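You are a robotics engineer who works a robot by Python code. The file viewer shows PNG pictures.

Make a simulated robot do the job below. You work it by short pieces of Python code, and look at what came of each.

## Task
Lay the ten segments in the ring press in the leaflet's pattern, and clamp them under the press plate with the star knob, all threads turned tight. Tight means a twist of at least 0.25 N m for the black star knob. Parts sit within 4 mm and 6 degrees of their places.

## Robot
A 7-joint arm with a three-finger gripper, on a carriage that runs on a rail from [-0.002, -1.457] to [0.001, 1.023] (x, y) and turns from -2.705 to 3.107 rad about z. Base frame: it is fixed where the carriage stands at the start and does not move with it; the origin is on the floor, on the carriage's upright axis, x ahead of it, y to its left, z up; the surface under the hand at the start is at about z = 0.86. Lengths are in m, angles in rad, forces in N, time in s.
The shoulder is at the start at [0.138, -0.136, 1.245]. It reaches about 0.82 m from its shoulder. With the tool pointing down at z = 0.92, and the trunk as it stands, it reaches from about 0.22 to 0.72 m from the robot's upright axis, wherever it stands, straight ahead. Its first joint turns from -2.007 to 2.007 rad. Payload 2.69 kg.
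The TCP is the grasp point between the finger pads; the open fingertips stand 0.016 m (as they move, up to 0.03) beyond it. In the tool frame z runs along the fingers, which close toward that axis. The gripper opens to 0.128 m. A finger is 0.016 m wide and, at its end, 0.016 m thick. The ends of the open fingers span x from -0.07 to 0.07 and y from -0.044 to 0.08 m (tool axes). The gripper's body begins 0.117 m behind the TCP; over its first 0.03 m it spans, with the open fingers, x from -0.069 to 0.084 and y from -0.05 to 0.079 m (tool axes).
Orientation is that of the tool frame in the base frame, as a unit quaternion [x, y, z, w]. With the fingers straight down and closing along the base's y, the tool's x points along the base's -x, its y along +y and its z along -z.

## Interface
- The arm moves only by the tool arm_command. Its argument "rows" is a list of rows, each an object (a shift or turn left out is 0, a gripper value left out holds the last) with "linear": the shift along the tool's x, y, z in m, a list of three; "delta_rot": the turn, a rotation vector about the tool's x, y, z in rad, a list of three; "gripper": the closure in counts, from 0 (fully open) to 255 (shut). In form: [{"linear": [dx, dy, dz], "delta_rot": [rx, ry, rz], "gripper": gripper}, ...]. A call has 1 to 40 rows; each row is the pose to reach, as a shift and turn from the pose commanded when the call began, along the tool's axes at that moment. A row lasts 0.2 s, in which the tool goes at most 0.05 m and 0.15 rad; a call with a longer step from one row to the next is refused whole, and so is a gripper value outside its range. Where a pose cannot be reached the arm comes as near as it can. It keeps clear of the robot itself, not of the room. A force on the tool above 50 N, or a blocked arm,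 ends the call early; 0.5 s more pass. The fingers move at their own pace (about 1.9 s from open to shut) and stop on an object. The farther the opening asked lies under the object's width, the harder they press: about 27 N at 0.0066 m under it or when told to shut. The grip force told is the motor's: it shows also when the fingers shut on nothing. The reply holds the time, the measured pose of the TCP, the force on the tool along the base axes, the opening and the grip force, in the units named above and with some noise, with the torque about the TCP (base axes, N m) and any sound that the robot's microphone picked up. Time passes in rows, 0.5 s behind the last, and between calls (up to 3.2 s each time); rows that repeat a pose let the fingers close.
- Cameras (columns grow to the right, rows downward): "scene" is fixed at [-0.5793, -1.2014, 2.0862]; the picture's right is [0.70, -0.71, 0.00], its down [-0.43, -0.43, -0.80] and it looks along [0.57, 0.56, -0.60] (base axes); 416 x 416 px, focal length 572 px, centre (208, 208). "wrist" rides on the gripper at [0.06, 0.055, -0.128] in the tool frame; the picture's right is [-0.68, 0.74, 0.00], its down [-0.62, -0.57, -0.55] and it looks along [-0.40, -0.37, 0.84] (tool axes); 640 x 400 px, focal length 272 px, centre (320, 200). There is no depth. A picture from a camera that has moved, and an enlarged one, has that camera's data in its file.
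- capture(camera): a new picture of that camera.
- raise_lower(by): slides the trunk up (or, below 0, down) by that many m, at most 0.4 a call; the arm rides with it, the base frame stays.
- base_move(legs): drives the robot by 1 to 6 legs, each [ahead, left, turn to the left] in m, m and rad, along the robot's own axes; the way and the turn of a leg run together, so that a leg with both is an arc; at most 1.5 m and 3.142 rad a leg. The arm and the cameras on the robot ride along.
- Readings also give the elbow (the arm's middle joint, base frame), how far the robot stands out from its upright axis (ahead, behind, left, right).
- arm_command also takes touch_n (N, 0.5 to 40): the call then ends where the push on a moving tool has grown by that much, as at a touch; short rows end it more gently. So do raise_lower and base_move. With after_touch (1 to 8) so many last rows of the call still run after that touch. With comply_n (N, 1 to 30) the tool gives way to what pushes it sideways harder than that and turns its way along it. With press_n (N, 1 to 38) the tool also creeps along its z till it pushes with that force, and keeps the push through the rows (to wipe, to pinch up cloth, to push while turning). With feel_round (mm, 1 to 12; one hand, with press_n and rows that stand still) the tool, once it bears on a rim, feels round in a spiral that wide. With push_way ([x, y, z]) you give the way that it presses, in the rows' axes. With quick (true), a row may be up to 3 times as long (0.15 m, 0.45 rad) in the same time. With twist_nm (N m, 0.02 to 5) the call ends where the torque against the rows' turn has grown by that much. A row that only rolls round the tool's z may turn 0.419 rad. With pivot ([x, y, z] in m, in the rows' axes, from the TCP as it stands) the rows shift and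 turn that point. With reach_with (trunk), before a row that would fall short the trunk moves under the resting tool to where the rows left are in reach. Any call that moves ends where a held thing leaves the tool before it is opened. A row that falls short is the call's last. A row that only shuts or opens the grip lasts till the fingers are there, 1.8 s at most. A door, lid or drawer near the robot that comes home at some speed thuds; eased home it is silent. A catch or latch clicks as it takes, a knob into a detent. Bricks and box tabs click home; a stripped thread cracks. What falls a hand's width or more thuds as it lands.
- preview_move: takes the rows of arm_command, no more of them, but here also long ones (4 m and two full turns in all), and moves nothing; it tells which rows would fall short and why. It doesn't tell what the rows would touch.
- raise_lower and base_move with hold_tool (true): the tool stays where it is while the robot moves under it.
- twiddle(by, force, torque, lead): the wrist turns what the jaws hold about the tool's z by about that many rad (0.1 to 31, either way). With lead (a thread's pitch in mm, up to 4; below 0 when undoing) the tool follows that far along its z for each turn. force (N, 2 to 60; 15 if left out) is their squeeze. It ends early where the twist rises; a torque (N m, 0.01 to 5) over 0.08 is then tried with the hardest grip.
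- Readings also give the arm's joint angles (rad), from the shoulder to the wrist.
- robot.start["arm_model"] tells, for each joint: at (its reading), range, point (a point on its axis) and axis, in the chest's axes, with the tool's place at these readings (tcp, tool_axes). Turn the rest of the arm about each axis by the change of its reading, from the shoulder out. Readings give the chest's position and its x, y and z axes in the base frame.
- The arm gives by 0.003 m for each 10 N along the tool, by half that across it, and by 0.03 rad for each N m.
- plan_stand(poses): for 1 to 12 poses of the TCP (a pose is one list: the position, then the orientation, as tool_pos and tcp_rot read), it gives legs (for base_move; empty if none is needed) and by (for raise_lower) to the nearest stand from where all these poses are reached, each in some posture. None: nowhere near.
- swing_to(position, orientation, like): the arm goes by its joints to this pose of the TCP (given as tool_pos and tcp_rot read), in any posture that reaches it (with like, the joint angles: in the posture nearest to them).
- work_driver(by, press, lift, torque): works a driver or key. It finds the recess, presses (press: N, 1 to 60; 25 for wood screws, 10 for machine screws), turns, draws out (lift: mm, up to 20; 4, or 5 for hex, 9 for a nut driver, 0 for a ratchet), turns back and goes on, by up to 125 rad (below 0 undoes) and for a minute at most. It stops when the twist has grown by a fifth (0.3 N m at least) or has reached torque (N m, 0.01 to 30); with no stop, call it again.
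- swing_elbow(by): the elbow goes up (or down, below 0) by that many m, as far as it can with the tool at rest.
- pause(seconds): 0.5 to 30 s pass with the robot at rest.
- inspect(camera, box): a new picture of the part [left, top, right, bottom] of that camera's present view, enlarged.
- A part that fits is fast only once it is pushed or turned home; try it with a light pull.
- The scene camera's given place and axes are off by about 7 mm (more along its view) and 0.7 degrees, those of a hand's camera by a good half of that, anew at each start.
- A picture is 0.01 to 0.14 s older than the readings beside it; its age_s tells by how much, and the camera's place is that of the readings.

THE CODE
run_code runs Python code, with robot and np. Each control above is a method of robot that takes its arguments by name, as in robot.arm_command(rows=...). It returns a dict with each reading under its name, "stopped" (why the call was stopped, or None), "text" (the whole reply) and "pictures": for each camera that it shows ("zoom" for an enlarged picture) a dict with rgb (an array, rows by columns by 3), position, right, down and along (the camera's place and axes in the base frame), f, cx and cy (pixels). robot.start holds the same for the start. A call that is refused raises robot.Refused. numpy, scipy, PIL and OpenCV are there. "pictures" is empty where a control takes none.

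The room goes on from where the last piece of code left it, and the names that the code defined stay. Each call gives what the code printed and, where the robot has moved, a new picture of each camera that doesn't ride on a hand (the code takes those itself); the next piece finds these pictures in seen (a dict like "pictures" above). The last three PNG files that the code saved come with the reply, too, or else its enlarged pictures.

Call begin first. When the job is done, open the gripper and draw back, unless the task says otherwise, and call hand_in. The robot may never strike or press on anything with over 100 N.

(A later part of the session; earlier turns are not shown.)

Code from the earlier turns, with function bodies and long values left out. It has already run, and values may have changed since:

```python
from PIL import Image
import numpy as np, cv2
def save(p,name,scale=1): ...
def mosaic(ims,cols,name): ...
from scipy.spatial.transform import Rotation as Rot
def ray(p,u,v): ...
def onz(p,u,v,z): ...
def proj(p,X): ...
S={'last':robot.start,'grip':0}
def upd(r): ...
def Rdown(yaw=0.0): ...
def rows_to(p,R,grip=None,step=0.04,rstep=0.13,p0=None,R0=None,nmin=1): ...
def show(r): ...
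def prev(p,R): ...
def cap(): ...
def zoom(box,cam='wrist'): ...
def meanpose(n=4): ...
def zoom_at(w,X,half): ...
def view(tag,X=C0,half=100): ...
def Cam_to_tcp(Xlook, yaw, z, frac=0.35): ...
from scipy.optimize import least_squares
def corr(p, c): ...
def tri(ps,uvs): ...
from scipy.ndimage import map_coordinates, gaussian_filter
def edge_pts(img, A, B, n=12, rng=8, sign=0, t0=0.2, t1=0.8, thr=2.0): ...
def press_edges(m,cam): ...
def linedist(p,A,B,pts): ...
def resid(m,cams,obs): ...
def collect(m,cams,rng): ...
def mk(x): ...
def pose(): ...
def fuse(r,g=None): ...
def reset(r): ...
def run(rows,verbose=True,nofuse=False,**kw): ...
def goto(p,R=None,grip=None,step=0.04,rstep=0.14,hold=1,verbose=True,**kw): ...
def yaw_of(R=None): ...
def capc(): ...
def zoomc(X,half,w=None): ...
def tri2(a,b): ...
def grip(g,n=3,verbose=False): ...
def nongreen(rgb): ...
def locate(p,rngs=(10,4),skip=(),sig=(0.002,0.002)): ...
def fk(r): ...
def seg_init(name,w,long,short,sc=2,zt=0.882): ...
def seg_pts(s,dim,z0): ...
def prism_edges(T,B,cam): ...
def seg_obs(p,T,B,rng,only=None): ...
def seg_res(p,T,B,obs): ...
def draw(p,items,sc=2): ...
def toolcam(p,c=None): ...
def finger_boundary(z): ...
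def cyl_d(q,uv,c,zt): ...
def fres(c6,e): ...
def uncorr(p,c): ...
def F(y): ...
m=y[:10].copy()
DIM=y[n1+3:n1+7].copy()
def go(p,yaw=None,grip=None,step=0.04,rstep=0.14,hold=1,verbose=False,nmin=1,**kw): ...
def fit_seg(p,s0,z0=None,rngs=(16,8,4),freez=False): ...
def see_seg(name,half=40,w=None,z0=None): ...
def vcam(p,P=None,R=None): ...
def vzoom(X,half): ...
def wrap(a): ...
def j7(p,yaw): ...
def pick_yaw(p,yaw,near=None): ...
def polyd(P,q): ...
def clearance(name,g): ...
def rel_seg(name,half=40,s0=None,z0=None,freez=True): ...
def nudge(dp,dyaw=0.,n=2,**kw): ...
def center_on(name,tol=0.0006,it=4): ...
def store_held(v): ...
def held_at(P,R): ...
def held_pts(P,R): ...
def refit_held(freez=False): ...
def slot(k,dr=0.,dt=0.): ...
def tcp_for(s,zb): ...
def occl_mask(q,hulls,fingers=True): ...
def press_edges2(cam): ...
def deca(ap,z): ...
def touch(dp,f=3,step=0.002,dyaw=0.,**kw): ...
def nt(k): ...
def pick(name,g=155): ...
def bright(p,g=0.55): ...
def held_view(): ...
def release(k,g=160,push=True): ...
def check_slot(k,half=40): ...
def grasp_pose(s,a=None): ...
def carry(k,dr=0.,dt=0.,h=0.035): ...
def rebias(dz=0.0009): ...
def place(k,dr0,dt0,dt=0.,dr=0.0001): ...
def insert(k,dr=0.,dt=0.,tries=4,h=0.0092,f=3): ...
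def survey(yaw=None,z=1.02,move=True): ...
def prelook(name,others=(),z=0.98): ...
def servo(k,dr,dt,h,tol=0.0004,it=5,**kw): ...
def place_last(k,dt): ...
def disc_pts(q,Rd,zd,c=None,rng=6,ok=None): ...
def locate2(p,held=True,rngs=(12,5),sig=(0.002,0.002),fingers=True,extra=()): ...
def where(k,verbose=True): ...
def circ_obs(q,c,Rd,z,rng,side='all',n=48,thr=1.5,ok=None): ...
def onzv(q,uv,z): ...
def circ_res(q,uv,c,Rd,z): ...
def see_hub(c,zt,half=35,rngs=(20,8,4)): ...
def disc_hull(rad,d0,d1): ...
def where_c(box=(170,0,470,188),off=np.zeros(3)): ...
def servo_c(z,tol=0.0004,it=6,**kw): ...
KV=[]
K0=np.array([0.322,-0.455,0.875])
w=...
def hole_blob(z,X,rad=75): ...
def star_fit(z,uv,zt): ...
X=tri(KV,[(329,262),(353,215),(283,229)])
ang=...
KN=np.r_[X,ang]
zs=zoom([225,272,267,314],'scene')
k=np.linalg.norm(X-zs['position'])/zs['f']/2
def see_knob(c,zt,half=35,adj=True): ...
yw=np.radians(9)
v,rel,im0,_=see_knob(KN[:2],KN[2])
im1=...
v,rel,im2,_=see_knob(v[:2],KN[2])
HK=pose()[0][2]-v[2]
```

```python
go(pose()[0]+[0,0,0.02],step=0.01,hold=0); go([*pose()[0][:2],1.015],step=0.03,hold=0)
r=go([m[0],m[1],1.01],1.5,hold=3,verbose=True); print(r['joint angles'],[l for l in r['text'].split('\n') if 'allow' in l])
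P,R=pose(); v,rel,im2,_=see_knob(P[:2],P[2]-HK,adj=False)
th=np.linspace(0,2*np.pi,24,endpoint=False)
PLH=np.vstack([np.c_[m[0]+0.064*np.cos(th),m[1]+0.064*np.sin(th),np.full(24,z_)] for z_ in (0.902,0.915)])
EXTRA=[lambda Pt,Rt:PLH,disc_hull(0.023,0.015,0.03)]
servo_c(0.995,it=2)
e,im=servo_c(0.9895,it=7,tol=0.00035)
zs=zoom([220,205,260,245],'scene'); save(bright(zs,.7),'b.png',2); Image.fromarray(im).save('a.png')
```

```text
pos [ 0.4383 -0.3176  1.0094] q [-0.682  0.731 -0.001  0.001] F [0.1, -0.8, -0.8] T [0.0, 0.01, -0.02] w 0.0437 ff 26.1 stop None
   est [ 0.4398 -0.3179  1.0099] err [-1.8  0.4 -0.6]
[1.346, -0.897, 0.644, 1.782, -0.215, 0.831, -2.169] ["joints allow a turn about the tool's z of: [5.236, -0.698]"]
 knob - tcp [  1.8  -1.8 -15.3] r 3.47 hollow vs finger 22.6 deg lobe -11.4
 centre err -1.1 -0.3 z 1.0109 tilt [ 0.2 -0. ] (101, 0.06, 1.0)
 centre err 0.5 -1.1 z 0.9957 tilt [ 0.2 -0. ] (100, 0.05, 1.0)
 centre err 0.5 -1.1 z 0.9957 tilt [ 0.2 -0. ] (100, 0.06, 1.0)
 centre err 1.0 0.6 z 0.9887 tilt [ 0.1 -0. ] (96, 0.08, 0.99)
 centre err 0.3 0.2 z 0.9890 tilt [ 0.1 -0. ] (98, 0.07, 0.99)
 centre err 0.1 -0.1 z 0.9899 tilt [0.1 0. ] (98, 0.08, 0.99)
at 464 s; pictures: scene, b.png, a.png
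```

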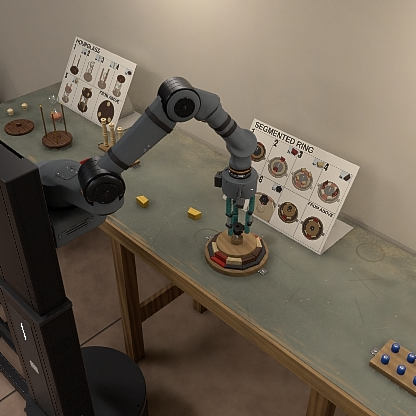

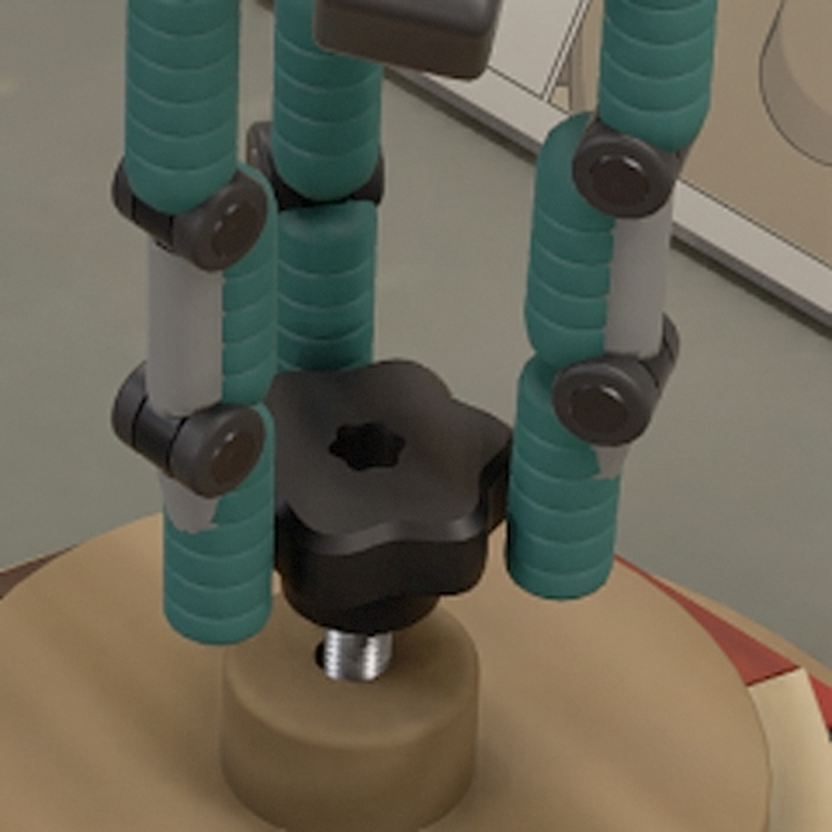

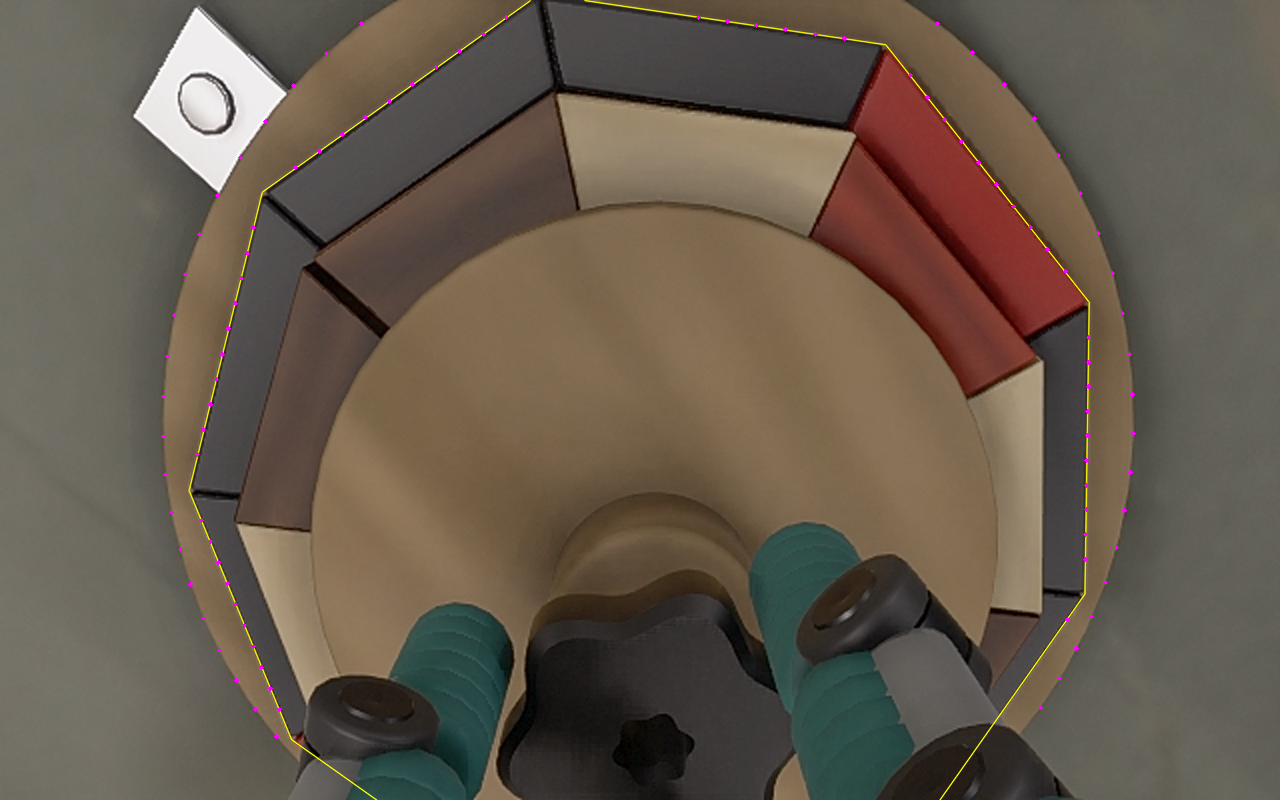

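```python
def hole_blob(z,X,rad=75):
    g=gaussian_filter(z['rgb'].astype(float).sum(2),1.2); u0,v0=proj(z,X)[0]
    yy,xx_=np.mgrid[:400,:640]; rr=np.hypot(xx_-u0,yy-v0); k=z['f']/np.linalg.norm(X-z['position'])
    top=np.median(g[(rr>0.008*k)&(rr<0.012*k)]); hole=np.median(g[rr<0.003*k])
    mk_=((g<hole+0.55*(top-hole))&(rr<0.009*k)).astype(np.uint8); n,lab,st,cen=cv2.connectedComponentsWithStats(mk_)
    i=1+np.argmax(st[1:,4]); M=(lab==i).astype(np.uint8)
    cs,_=cv2.findContours(M,cv2.RETR_EXTERNAL,cv2.CHAIN_APPROX_NONE); return max(cs,key=len)[:,0,:].astype(float)+.5
P,R=pose(); v,rel,im2,_=see_knob(P[:2],P[2]-HK,adj=False)
r=touch([0,0,-0.008],3,step=0.004); print(r['text'])
e,im,info=where_c()
P,R=pose(); v,rel,im3,_=see_knob(P[:2],P[2]-HK,adj=False)
zs=zoom([220,205,260,245],'scene'); save(bright(zs,.7),'b.png',2); mosaic([im2,im3],2,'a.png')
```

```text
knob - tcp [  2.2  -0.5 -15.3] r 7.71 hollow vs finger -15.4 deg lobe 10.5
 touch went [ 0.  0. -8.] F [0.2, 0.1, -0.9] T [0.01, -0.01, 0.01] w 0.0437  []
t: 465.4
tool_pos: [0.4389, -0.3176, 0.9811]
tcp_rot: [-0.682, 0.731, 0.0, 0.001]
wrist_force: [0.2, 0.1, -0.9]
torque: [0.01, -0.01, 0.01]
grip_width: 0.0437
finger_force: 25.9
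joint angles: [1.391, -0.955, 0.73, 1.761, -0.194, 0.752, -2.133]
elbow: [0.2872, -0.2452, 1.4256]
joints allow a turn about the tool's z of: [5.236, -0.873]
trunk travel left (down, up): [-0.85, 0.14]
robot x, y, heading: [0.0016, 0.0009, -0.004]
stands out: [0.497, 0.219, 1.234, 1.667]
chest position: [0.0005, 0.0018, 1.2342]
chest axes: [[1.0, 0.0, -0.0001], [0.0, 1.0, 0.0], [0.0001, 0.0, 1.0]]
 centre err 0.2 -0.1 z 0.9819 tilt [ 0.1 -0.1] (98, 0.06, 1.0)
 knob - tcp [  2.1  -0.5 -15.3] r 7.52 hollow vs finger -0.8 deg lobe 25.1
at 465 s; pictures: scene, b.png, a.png
```

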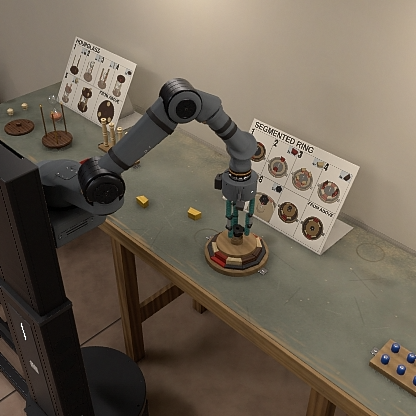

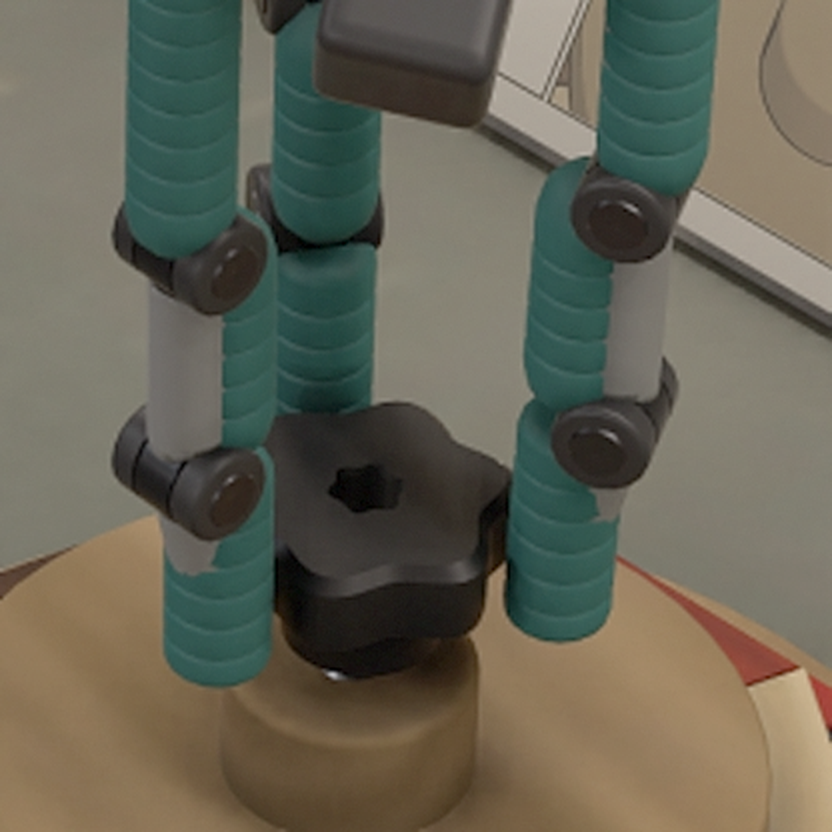

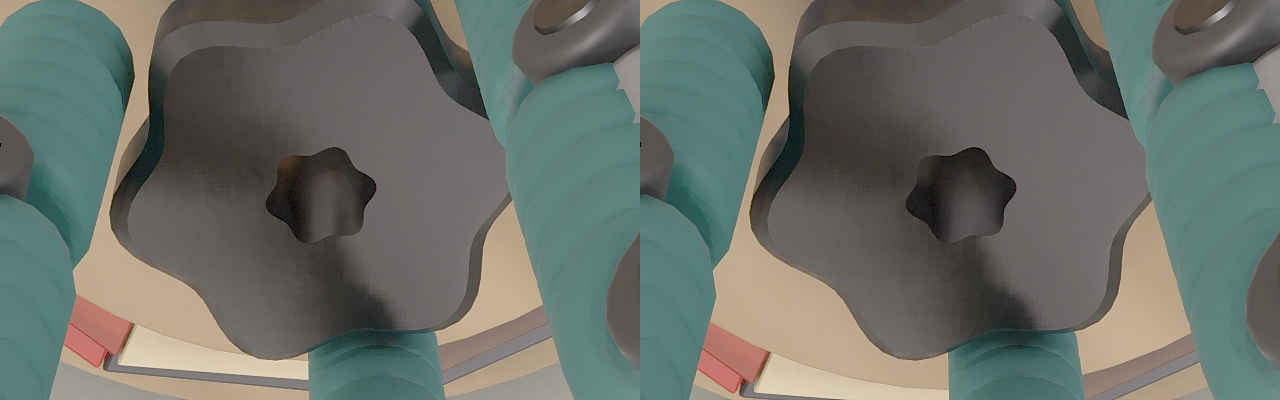

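```python
r=touch([0,0,-0.008],3,step=0.002); print(r['text'])
e,im,info=where_c()
def knob_pic(): return bright(zoom([270,135,382,205]),.5)['rgb']
def side_pic(): return cv2.resize(bright(zoom([220,210,260,250],'scene'),.6)['rgb'],None,fx=1.5,fy=1.5,interpolation=cv2.INTER_CUBIC)
mosaic([side_pic(),knob_pic()],2,'a.png')
```

```text
touch went [ 0.   0.  -1.6] F [3.0, 3.1, 0.3] T [0.06, 0.0, -0.01] w 0.0437 stopped in row 2: the force on the tool  []
t: 466.4
tool_pos: [0.4402, -0.3174, 0.9795]
tcp_rot: [-0.682, 0.731, 0.0, 0.002]
wrist_force: [3.0, 3.1, 0.3]
torque: [0.06, 0.0, -0.01]
grip_width: 0.0437
finger_force: 26.4
joint angles: [1.391, -0.955, 0.731, 1.763, -0.19, 0.749, -2.135]
elbow: [0.2854, -0.2486, 1.4241]
joints allow a turn about the tool's z of: [5.236, -0.873]
trunk travel left (down, up): [-0.851, 0.139]
robot x, y, heading: [0.0016, 0.0009, -0.004]
stands out: [0.497, 0.218, 1.234, 1.667]
chest position: [0.0007, 0.0021, 1.2342]
chest axes: [[1.0, 0.0001, -0.0002], [-0.0001, 1.0, -0.0003], [0.0002, 0.0003, 1.0]]
stopped in row 2: the force on the tool changed by as much as was asked; the commanded pose now lies on the row's line, as far along as the tool got
 centre err 0.2 0.3 z 0.9810 tilt [0.2 0. ] (96, 0.06, 1.0)
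at 466 s; pictures: scene, a.png
```

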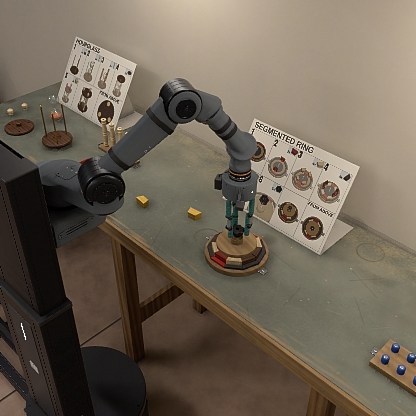

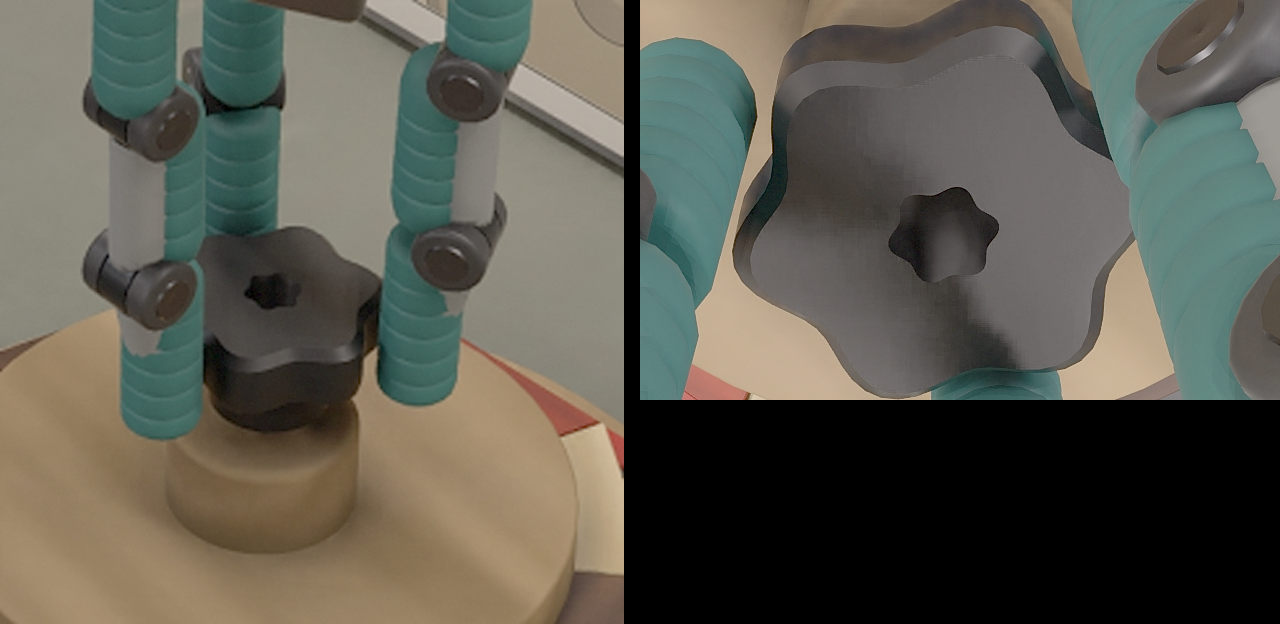

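```python
def stroke(ang,twist=0.2,press=4,st=0.2,**kw):
    n=int(np.ceil(abs(ang)/st)); rows=[{'delta_rot':[0,0,ang*k/n]} for k in range(1,n+1)]
    y0=S['yaw']+wrap(yaw_of()-S['yaw'])
    if press: kw['press_n']=press
    r=robot.arm_command(rows=rows,twist_nm=twist,**kw); reset(r)
    j=r['joint angles'][6]; guess=-j-0.65; S['yaw']=guess+wrap(yaw_of()-guess)
    print(' stroke turned %.2f'%(y0-S['yaw']),'F',r['wrist_force'],'T',r['torque'],'w',r['grip_width'],'j7',j,'|',r['stopped'],'|',r['text'].split('chest axes')[1].split('\n')[1:])
    return y0-S['yaw'],r
a,r=stroke(2.5)
e,im,info=where_c(); p1=knob_pic()
a,r=stroke(2.4)
e,im,info=where_c()
mosaic([side_pic(),p1,knob_pic()],3,'a.png')
```

```text
stroke turned 2.49 F [2.5, 0.2, 3.8] T [0.0, 0.05, 0.04] w 0.0437 j7 0.342 | None | []
 centre err -0.1 -0.4 z 0.9804 tilt [ 0.  -0.1] (95, 0.08, 1.0)
 stroke turned 2.40 F [3.1, 2.5, 2.2] T [0.05, 0.05, 0.01] w 0.0437 j7 2.651 | None | []
 centre err -0.4 0.1 z 0.9799 tilt [0.1 0.2] (96, 0.06, 1.0)
at 472 s; pictures: scene, a.png
```

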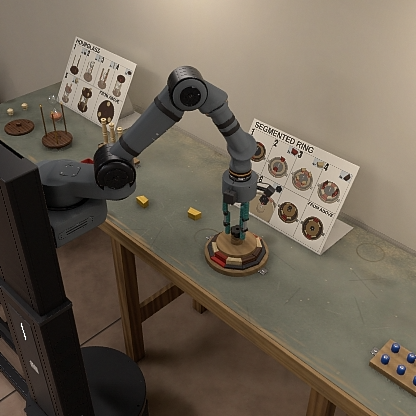

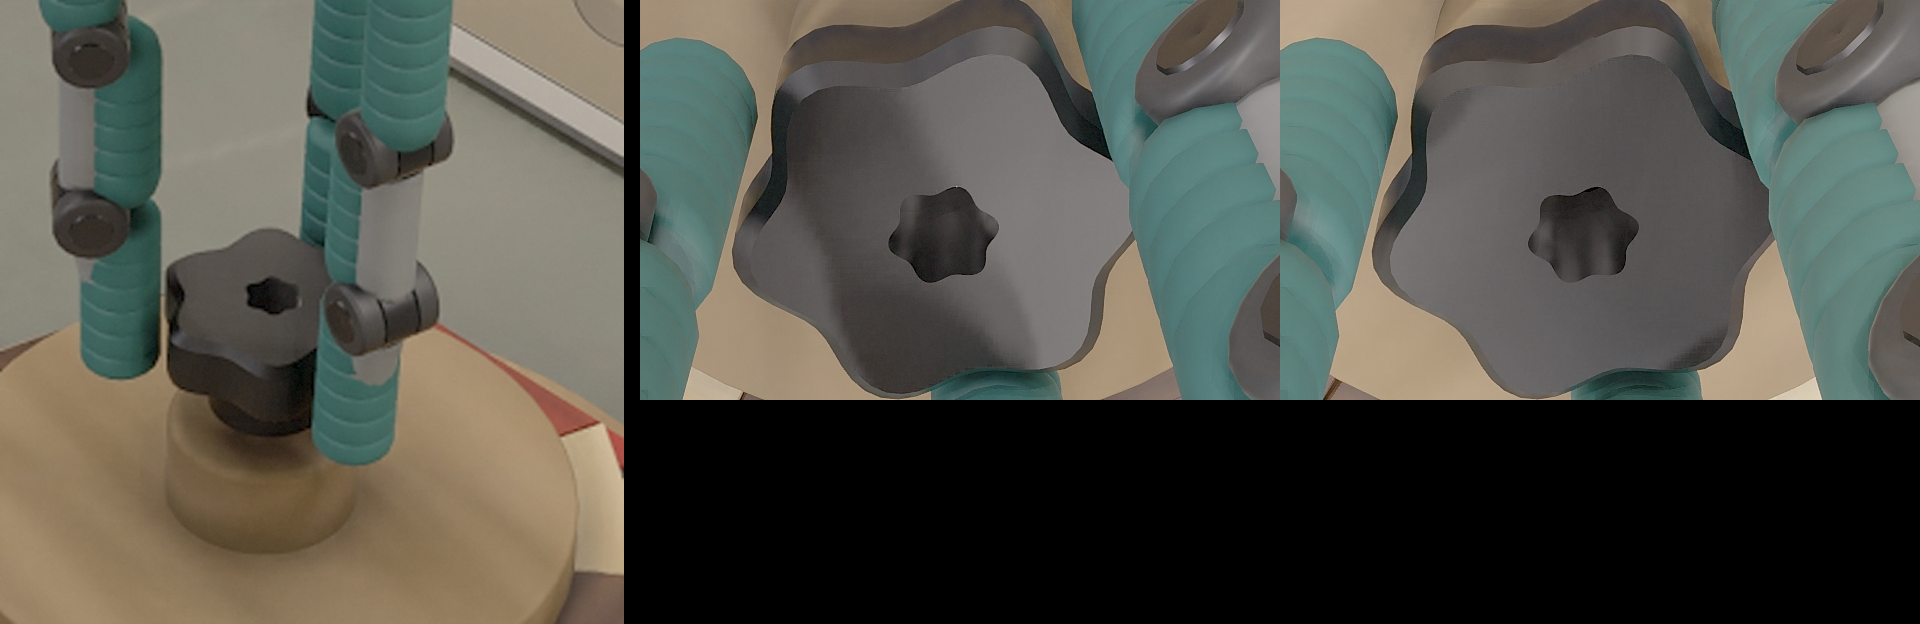

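```python
def regrip(zt,back=5.236):
    run([{'gripper':x_} for x_ in (175,160,145,140)],verbose=False)
    go([m[0],m[1],pose()[0][2]],S['yaw']+back,hold=2)
    servo_c(zt,tol=0.0005,it=4)
    r=run([{'gripper':x_} for x_ in (155,163,168,174,182,192,200,200)],verbose=False); print(' grip',r['grip_width'],r['finger_force'],r['wrist_force'],r['torque'])
pics=[]
zt=e[2]; total=4.89
for i in range(2):
    regrip(zt)
    a,r=stroke(5.236,twist=0.15); total+=a
    e,im,info=where_c(); zt=e[2]; pics.append(side_pic()); pics.append(knob_pic())
    if r['stopped']: break
print(total); mosaic(pics,2,'a.png')
```

```text
centre err -1.2 -1.1 z 0.9800 tilt [ 0.1 -0.2] (94, 0.09, 0.99)
 centre err -0.4 -0.4 z 0.9788 tilt [ 0.1 -0.2] (92, 0.07, 0.99)
 centre err 0.2 0.4 z 0.9800 tilt [ 0.2 -0.2] (90, 0.08, 0.98)
 grip 0.0437 25.4 [-0.3, 1.5, -0.3] [0.0, -0.01, 0.04]
 stroke turned 5.25 F [-0.4, 0.5, 2.1] T [0.02, 0.01, 0.07] w 0.0437 j7 2.592 | None | []
 centre err -0.3 0.3 z 0.9788 tilt [ 0.1 -0. ] (96, 0.08, 1.0)
 centre err 1.3 -0.3 z 0.9779 tilt [-0.1 -0.3] (90, 0.08, 0.99)
 centre err 0.7 0.6 z 0.9788 tilt [-0.2 -0.3] (93, 0.08, 0.98)
 centre err -0.2 0.1 z 0.9788 tilt [-0.1 -0.3] (91, 0.07, 0.99)
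 grip 0.0435 25.7 [0.5, 0.4, 0.1] [0.01, -0.01, 0.02]
 stroke turned 5.24 F [-1.9, -0.3, 3.0] T [-0.15, -0.21, 0.0] w 0.0433 j7 2.494 | None | []
 centre err -0.5 0.1 z 0.9777 tilt [ 0.3 -0. ] (96, 0.07, 1.0)
15.377802329882572
at 511 s; pictures: scene, a.png
```

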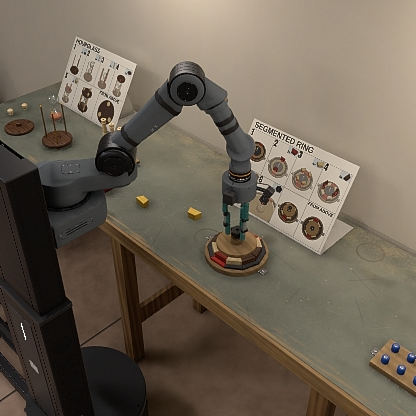

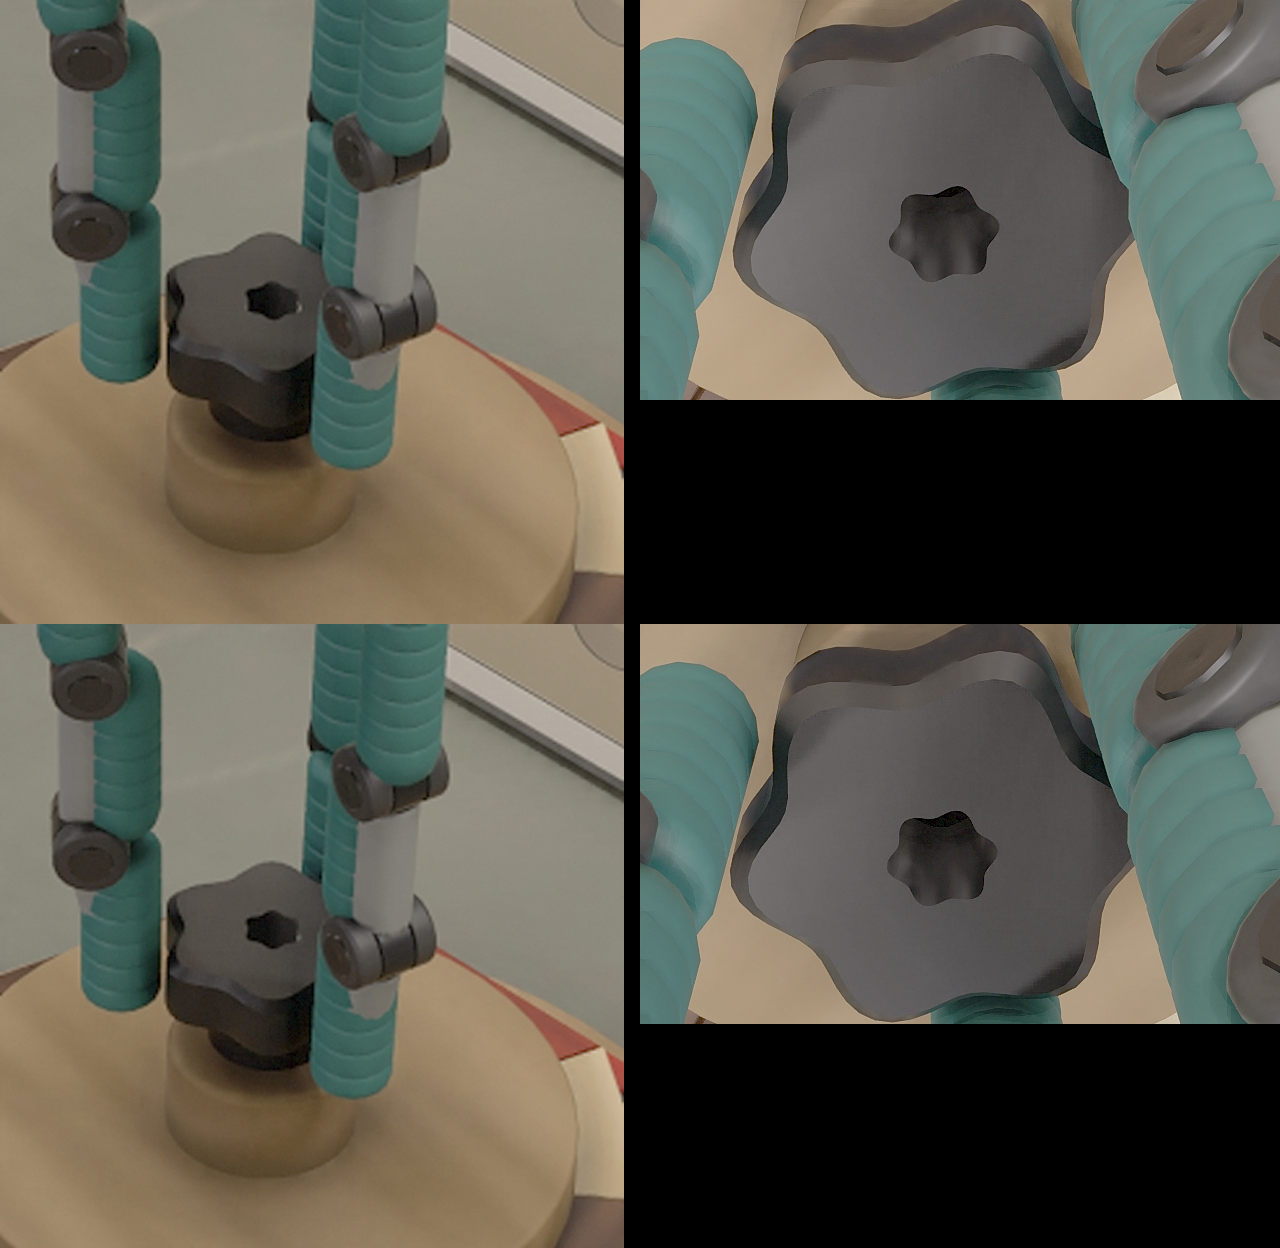

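```python
pics=[]
for i in range(4):
    regrip(zt)
    a,r=stroke(5.236,twist=0.15,st=0.15); total+=a
    e,im,info=where_c(); zt=e[2]; pics=[side_pic(),knob_pic()]
    if r['stopped']: break
print(total); print(r['text']); mosaic(pics,2,'a.png')
```

```text
centre err -0.1 -0.3 z 0.9776 tilt [-0.1  0. ] (93, 0.06, 0.99)
 grip 0.0435 24.9 [0.6, 0.8, 0.5] [0.08, -0.01, 0.03]
 stroke turned 5.24 F [1.5, -0.8, 6.4] T [0.03, 0.02, 0.02] w 0.0435 j7 2.485 | None | []
 centre err -0.2 0.3 z 0.9760 tilt [-0.1  0.1] (95, 0.08, 1.0)
 centre err 0.3 -0.6 z 0.9748 tilt [ 0.  -0.4] (90, 0.07, 1.0)
 centre err 0.2 -0.8 z 0.9759 tilt [ 0.1 -0.3] (90, 0.07, 0.99)
 centre err -0.6 -0.0 z 0.9759 tilt [ 0.1 -0.3] (90, 0.08, 1.0)
 centre err 0.1 0.5 z 0.9760 tilt [ 0.  -0.3] (90, 0.09, 0.99)
 grip 0.0427 24.2 [-0.3, 0.1, 0.9] [0.0, -0.03, 0.01]
 stroke turned 4.58 F [0.7, -0.5, 0.2] T [0.05, -0.02, -0.1] w 0.0427 j7 1.847 | stopped in row 32: the torque grew by the amount asked; the commanded pose is now the measured one | ['stopped in row 32: the torque grew by the amount asked; the commanded pose is now the measured one']
 centre err -0.3 -0.0 z 0.9749 tilt [0.1 0.1] (95, 0.07, 1.0)
25.199017362190446
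t: 553.5
tool_pos: [0.44, -0.3157, 0.9733]
tcp_rot: [0.982, 0.19, 0.0, -0.001]
wrist_force: [0.7, -0.5, 0.2]
torque: [0.05, -0.02, -0.1]
grip_width: 0.0427
finger_force: 24.4
joint angles: [0.546, 0.222, 0.651, 2.012, -0.136, 0.555, 1.847]
elbow: [0.3406, -0.2224, 1.4424]
joints allow a turn about the tool's z of: [1.222, -5.061]
trunk travel left (down, up): [-0.854, 0.136]
robot x, y, heading: [0.0016, 0.0009, -0.004]
stands out: [0.541, 0.219, 1.234, 1.667]
chest position: [0.0005, 0.0004, 1.2368]
chest axes: [[1.0, 0.0, 0.0], [0.0, 1.0, 0.0], [0.0, 0.0, 1.0]]
stopped in row 32: the torque grew by the amount asked; the commanded pose is now the measured one
at 554 s; pictures: scene, a.png
```

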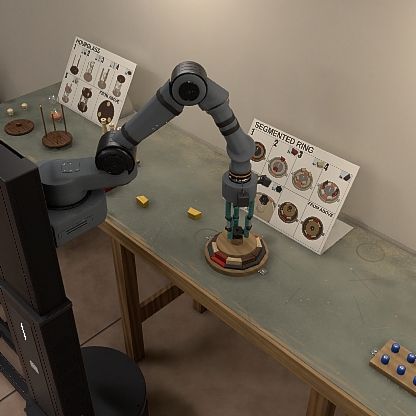

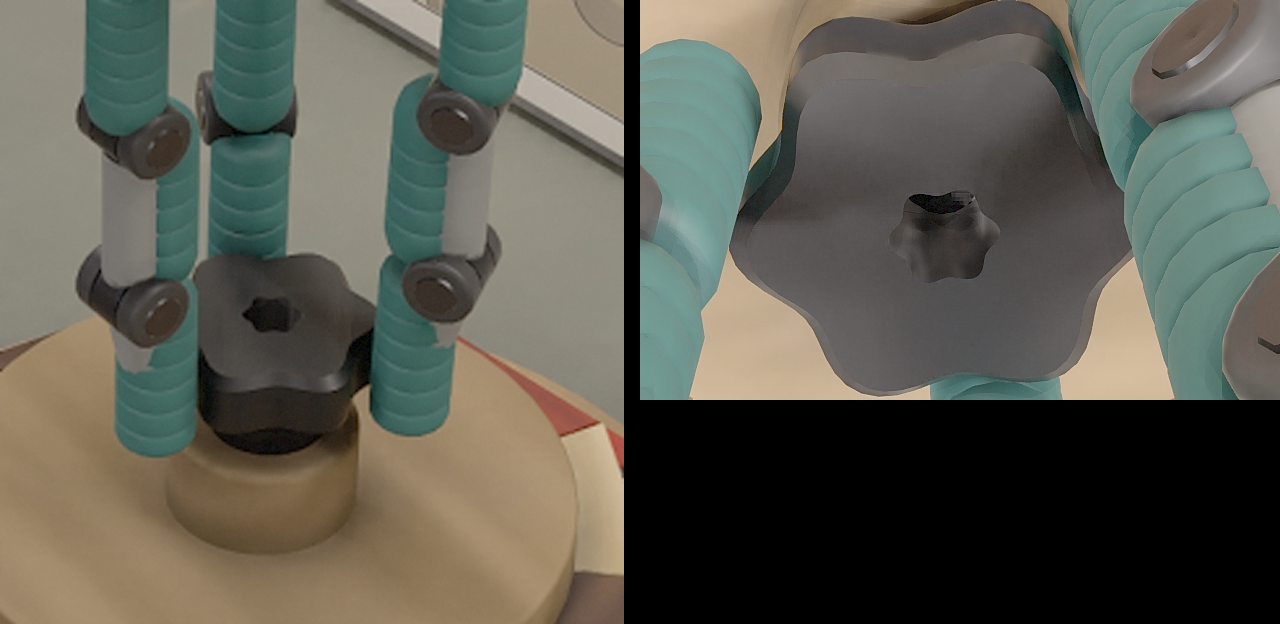

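```python
r=robot.arm_command(rows=[{'gripper':255}]*3); show(r)
y0=yaw_of(Rot.from_quat(r['tcp_rot'])); log=[]
for i in range(25):
    r=robot.arm_command(rows=[{'delta_rot':[0,0,0.02]}]*3)
    ty=wrap(y0-yaw_of(Rot.from_quat(r['tcp_rot']))); log.append((ty,r['torque'][2]))
    print(i,'turned %.3f'%ty,'T',r['torque'],'F',r['wrist_force'],'w',r['grip_width'],r['finger_force'],r['stopped'],r['text'].split('chest axes')[1].split('\n')[1:])
    if abs(r['torque'][2])>0.42 or r['stopped']: break
reset(r)
r=robot.pause(seconds=1.5); show(r)
mosaic([side_pic(),knob_pic()],2,'a.png')
```

```text
pos [ 0.44   -0.3157  0.9733] q [ 0.982  0.191  0.    -0.001] F [0.8, -0.5, -0.4] T [0.0, 0.04, -0.09] w 0.0427 ff 24.6 stop None
0 turned 0.010 T [0.0, -0.06, 0.12] F [-0.1, 0.0, 0.7] w 0.0427 24.6 None []
1 turned 0.035 T [-0.03, -0.02, 0.13] F [0.4, -0.4, 0.2] w 0.0427 24.7 None []
2 turned 0.055 T [0.01, 0.05, 0.19] F [0.3, -0.3, 2.5] w 0.0427 24.7 None []
3 turned 0.069 T [0.07, -0.05, 0.18] F [0.2, 0.2, 0.4] w 0.0427 24.8 None []
4 turned 0.093 T [0.03, 0.02, 0.18] F [0.6, 0.3, 0.3] w 0.0427 24.9 None []
5 turned 0.115 T [0.01, -0.05, 0.19] F [-0.4, 0.3, 0.1] w 0.0427 25.1 None []
6 turned 0.130 T [0.03, 0.0, 0.23] F [-0.9, -0.6, -0.1] w 0.0427 24.8 None []
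7 turned 0.154 T [0.01, -0.02, 0.15] F [2.0, 1.0, 0.1] w 0.0427 24.8 None []
8 turned 0.176 T [-0.03, -0.07, 0.14] F [-1.1, 2.6, -0.7] w 0.0427 24.4 None []
9 turned 0.198 T [-0.01, -0.03, 0.12] F [-1.2, 1.2, 0.0] w 0.0427 24.3 None []
10 turned 0.210 T [-0.04, -0.03, 0.11] F [-0.5, 0.1, -0.2] w 0.0427 24.5 None []
11 turned 0.232 T [-0.03, -0.02, 0.19] F [-0.8, 0.3, -0.8] w 0.0427 24.3 None []
12 turned 0.254 T [-0.01, -0.03, 0.13] F [-0.3, 0.5, 0.7] w 0.0427 24.8 None []
13 turned 0.272 T [0.03, -0.01, 0.24] F [-0.6, 0.3, -0.1] w 0.0427 24.8 None []
14 turned 0.294 T [-0.05, -0.04, 0.17] F [-1.8, 0.6, 0.3] w 0.0427 24.4 None []
15 turned 0.314 T [-0.03, 0.03, 0.24] F [-1.8, 0.2, 0.7] w 0.0427 25.3 None []
16 turned 0.332 T [-0.05, -0.02, 0.16] F [-2.3, 1.0, -0.7] w 0.0427 24.6 None []
17 turned 0.352 T [-0.01, 0.01, 0.19] F [0.0, 0.3, -0.5] w 0.0427 24.5 None []
18 turned 0.374 T [0.05, 0.02, 0.15] F [-2.4, -0.4, -0.2] w 0.0427 24.5 None []
19 turned 0.394 T [0.04, 0.02, 0.2] F [-2.0, -1.2, 0.2] w 0.0427 24.5 None []
20 turned 0.412 T [0.03, 0.04, 0.2] F [1.5, -0.8, -0.1] w 0.0427 24.8 None []
21 turned 0.434 T [0.05, 0.09, 0.1] F [1.9, 1.4, 3.9] w 0.0427 24.8 None []
22 turned 0.452 T [0.01, -0.02, 0.26] F [0.1, -0.1, -0.2] w 0.0427 25.0 None []
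23 turned 0.472 T [0.02, -0.02, 0.22] F [-0.3, 0.8, 0.1] w 0.0427 24.1 None []
24 turned 0.494 T [0.04, 0.01, 0.18] F [0.7, 1.7, -0.2] w 0.0427 24.6 None []
pos [ 0.4399 -0.3157  0.9732] q [ 0.998 -0.056  0.002  0.   ] F [2.4, 1.0, -0.1] T [0.0, 0.0, 0.09] w 0.0427 ff 24.5 stop None
at 575 s; pictures: scene, a.png
```

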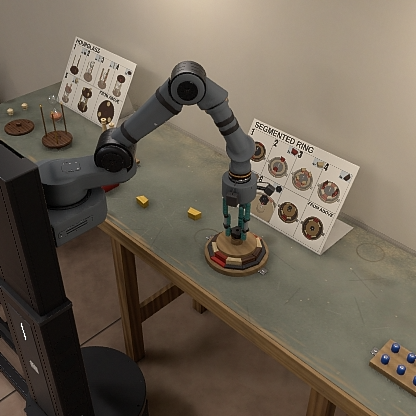

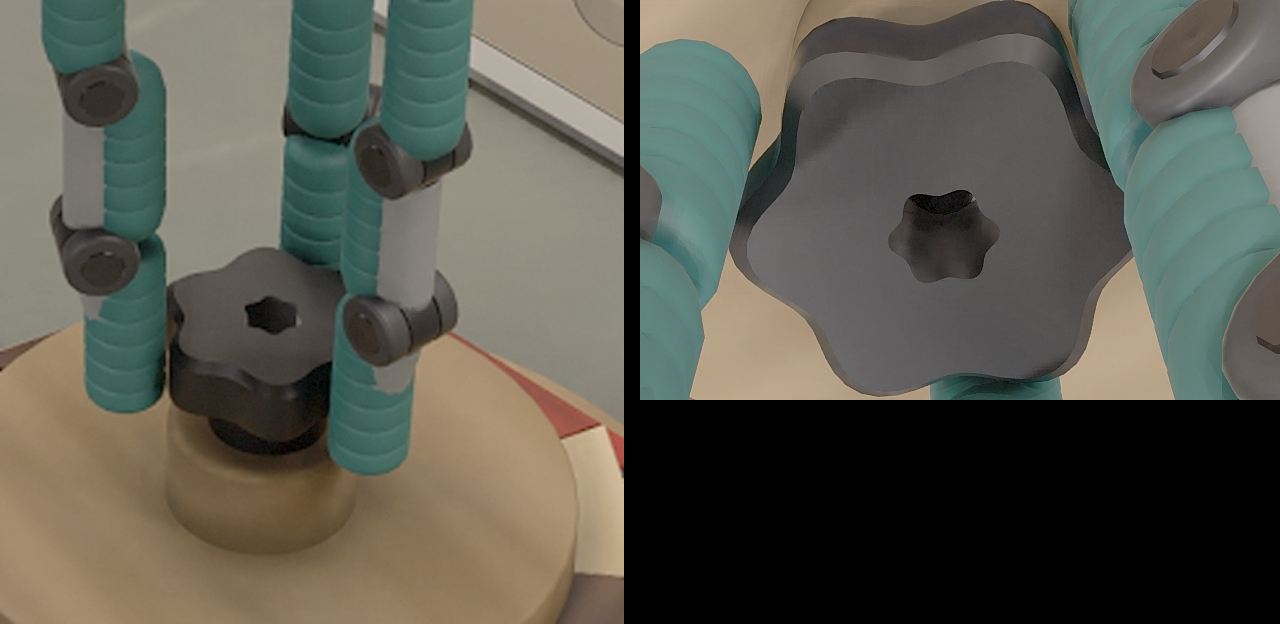

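```python
j=r['joint angles'][6]; guess=-j-0.65; S['yaw']=guess+wrap(yaw_of()-guess); print(S['yaw'])
e,im,info=where_c()
regrip(e[2],back=np.pi+0.0)
r=robot.arm_command(rows=[{'gripper':255}]*3); show(r)
p0=knob_pic()
a,r=stroke(1.9,twist=0.40,press=0,st=0.05)
p1=knob_pic(); e,im,info=where_c()
mosaic([p0,p1,side_pic(),cv2.resize(im,None,fx=.5,fy=.5)],2,'a.png')
```

```text
-3.2516974029226775
 centre err -0.3 0.2 z 0.9749 tilt [ 0.2 -0. ] (97, 0.07, 1.0)
 centre err 0.5 -1.2 z 0.9749 tilt [-0.3 -0. ] (90, 0.09, 0.98)
 centre err 0.4 -1.3 z 0.9749 tilt [-0.3  0. ] (89, 0.1, 0.99)
 centre err 0.3 -0.1 z 0.9749 tilt [-0.2  0. ] (90, 0.08, 0.99)
 grip 0.0428 24.4 [-0.6, -0.7, 0.1] [-0.06, 0.0, 0.06]
pos [ 0.44   -0.3173  0.9737] q [ 0.057  0.998 -0.001 -0.002] F [-0.2, -0.6, 0.3] T [0.05, 0.01, 0.05] w 0.0428 ff 24.7 stop None
 stroke turned 0.78 F [1.0, -0.3, -0.5] T [-0.01, -0.01, -0.17] w 0.0424 j7 0.077 | stopped in row 18: the torque grew by the amount asked; the commanded pose is now the measured one | ['stopped in row 18: the torque grew by the amount asked; the commanded pose is now the measured one']
 centre err 0.2 -0.5 z 0.9748 tilt [-0.2  0.2] (96, 0.07, 1.0)
at 592 s; pictures: scene, a.png
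```

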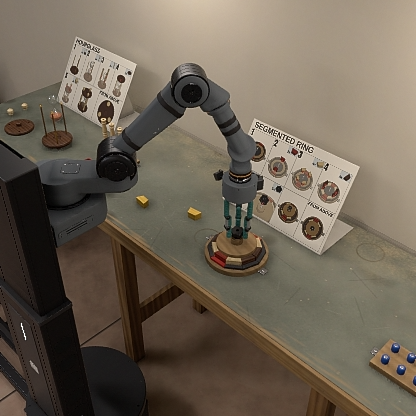

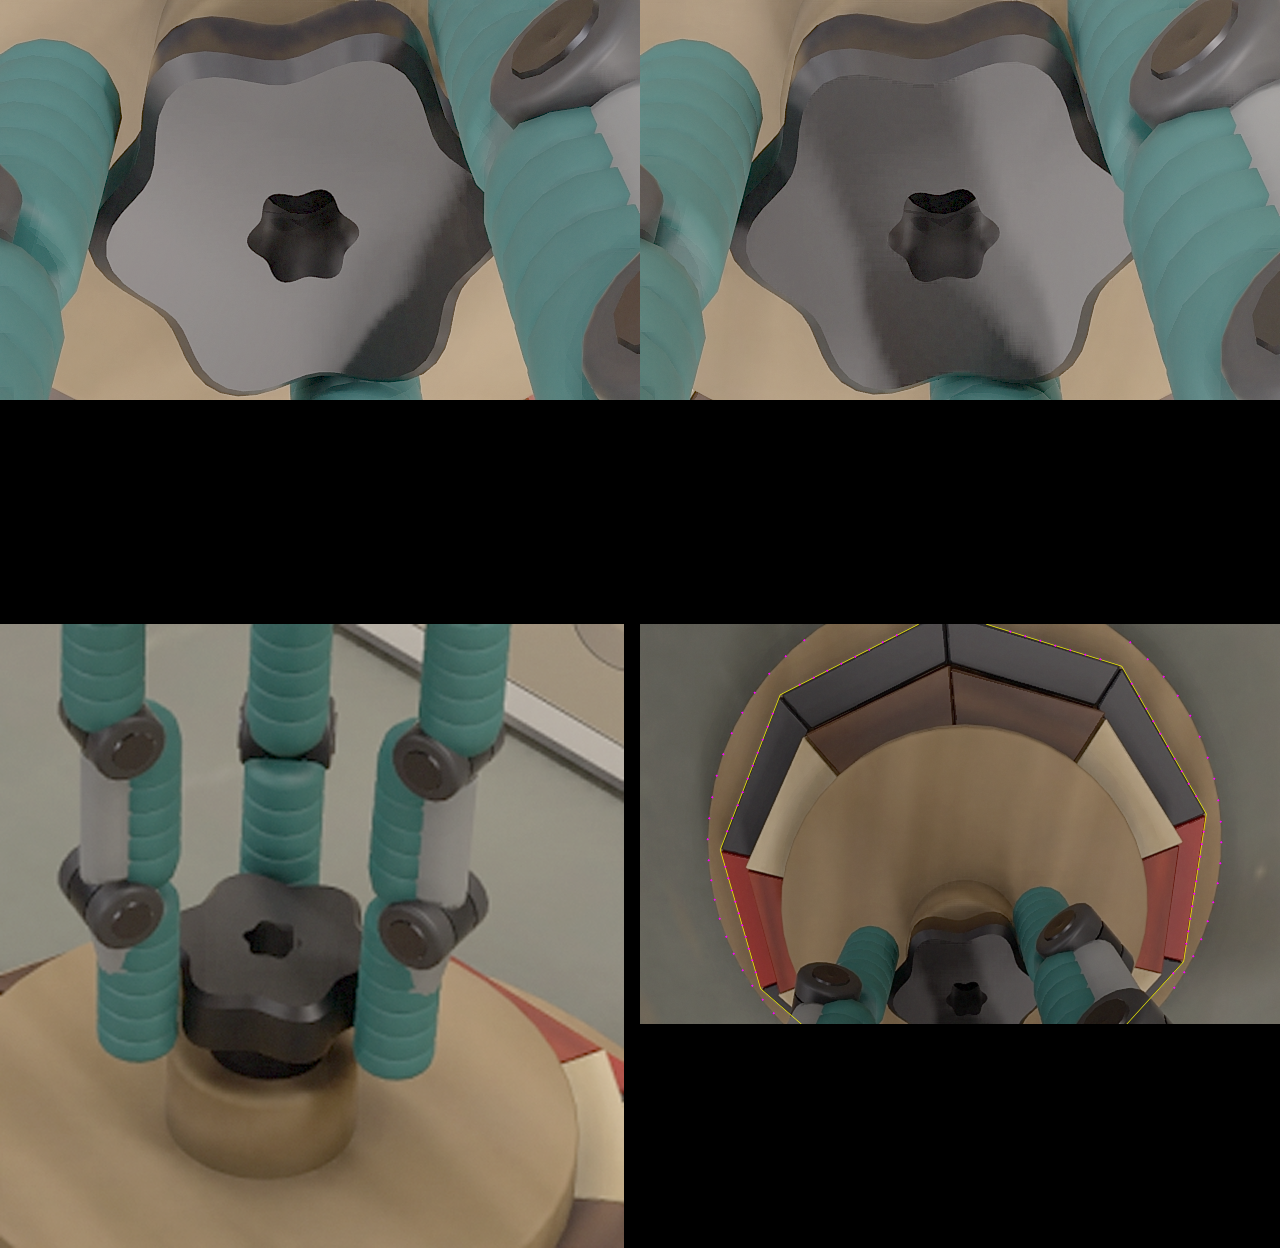

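```python
y0=yaw_of(Rot.from_quat(r['tcp_rot'])); p0=knob_pic()
for i in range(8):
    r=robot.arm_command(rows=[{'delta_rot':[0,0,0.015]}]*2)
    ty=wrap(y0-yaw_of(Rot.from_quat(r['tcp_rot'])))
    print(i,'turned %.3f'%ty,'T',r['torque'],'F',r['wrist_force'],'w',r['grip_width'],r['stopped'],r['text'].split('chest axes')[1].split('\n')[1:])
    if abs(r['torque'][2])>0.5 or r['stopped']: break
reset(r)
r=robot.pause(seconds=0.5); show(r)
r=robot.pause(seconds=2); show(r)
mosaic([p0,knob_pic()],2,'a.png')
```

```text
0 turned 0.004 T [-0.05, -0.01, 0.25] F [0.2, 0.5, 0.3] w 0.0424 None []
1 turned 0.008 T [0.0, -0.08, 0.42] F [-0.9, 0.5, -3.1] w 0.0424 None []
2 turned 0.024 T [-0.02, -0.01, 0.48] F [-1.5, 1.2, -1.2] w 0.0424 None []
3 turned 0.039 T [0.0, 0.02, 0.46] F [-1.1, 0.5, -3.5] w 0.0424 None []
4 turned 0.054 T [0.01, -0.04, 0.49] F [-0.6, 0.6, -0.3] w 0.0424 None []
5 turned 0.067 T [0.0, -0.04, 0.51] F [-1.5, 1.2, -2.6] w 0.0424 None []
pos [ 0.44   -0.3175  0.9736] q [ 0.461  0.887  0.    -0.001] F [-1.3, 1.1, -3.1] T [-0.04, 0.0, 0.33] w 0.0424 ff 23.1 stop None
pos [ 0.44   -0.3175  0.9735] q [ 0.464  0.886  0.    -0.002] F [-2.5, 0.5, -4.1] T [-0.01, 0.0, 0.11] w 0.0424 ff 23.4 stop None
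at 598 s; pictures: scene, a.png
```

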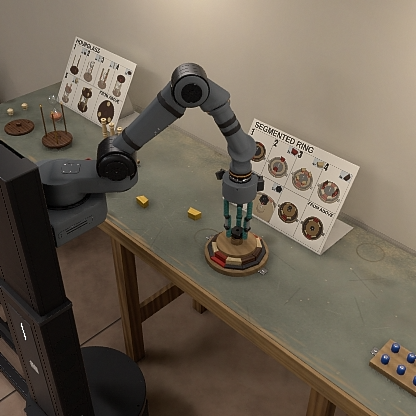

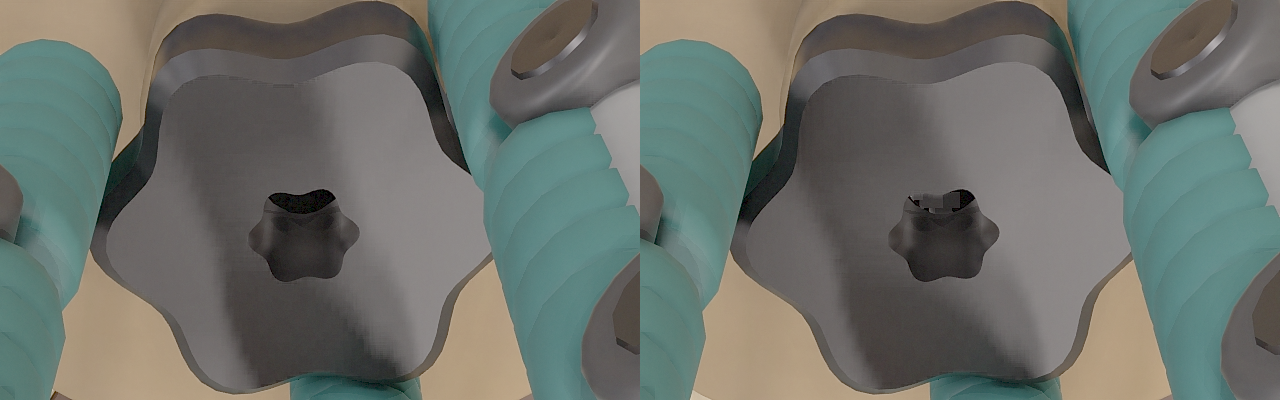

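```python
j=S['last']['joint angles'][6]; guess=-j-0.65; S['yaw']=guess+wrap(yaw_of()-guess)
run([{'gripper':x_} for x_ in (175,160,140,120,120)],verbose=False)
go([*pose()[0][:2],1.04],step=0.02,hold=0)
p=Cam_to_tcp(np.r_[m[:2],0.89],-0.8,1.08,0.2)
go(p,-0.8,grip=0,hold=6,verbose=True)
w=capc(); z=zoomc(np.r_[m[:2],0.89],105,w)
EXTRA=[lambda Pt,Rt:PLH]
q,Pt,Rt,info,pts=locate2(z,held=False,fingers=False,extra=EXTRA); print(info)
im=draw(bright(q,.7),[(seg_pts(slot(k),DIM,m[7]-0.0003)[0],(0,255,0)) for k in range(10)],2); Image.fromarray(im).save('a.png')
go([0.36,-0.26,1.17],-0.3,hold=2,verbose=True)
save(bright(zoom([200,208,275,283],'scene'),.7),'b.png',2.2)
save(zoom([110,120,370,330],'scene'),'c.png',2.2)
```

```text
pos [ 0.441  -0.3332  1.079 ] q [0.393 0.92  0.    0.001] F [-0.4, -0.3, 0.8] T [-0.04, -0.01, 0.03] w 0.1277 ff 0.0 stop None
   est [ 0.4408 -0.3349  1.0797] err [ 0.3  2.6 -1. ]
(110, 0.07, 1.0)
pos [ 0.3608 -0.2603  1.1681] q [ 0.152  0.988 -0.001  0.001] F [0.4, 0.6, 0.0] T [0.01, -0.01, 0.02] w 0.1277 ff 0.1 stop None
   est [ 0.3602 -0.2601  1.1695] err [ 0.8 -0.3 -1.9]
at 605 s; pictures: scene, a.png, b.png, c.png
```

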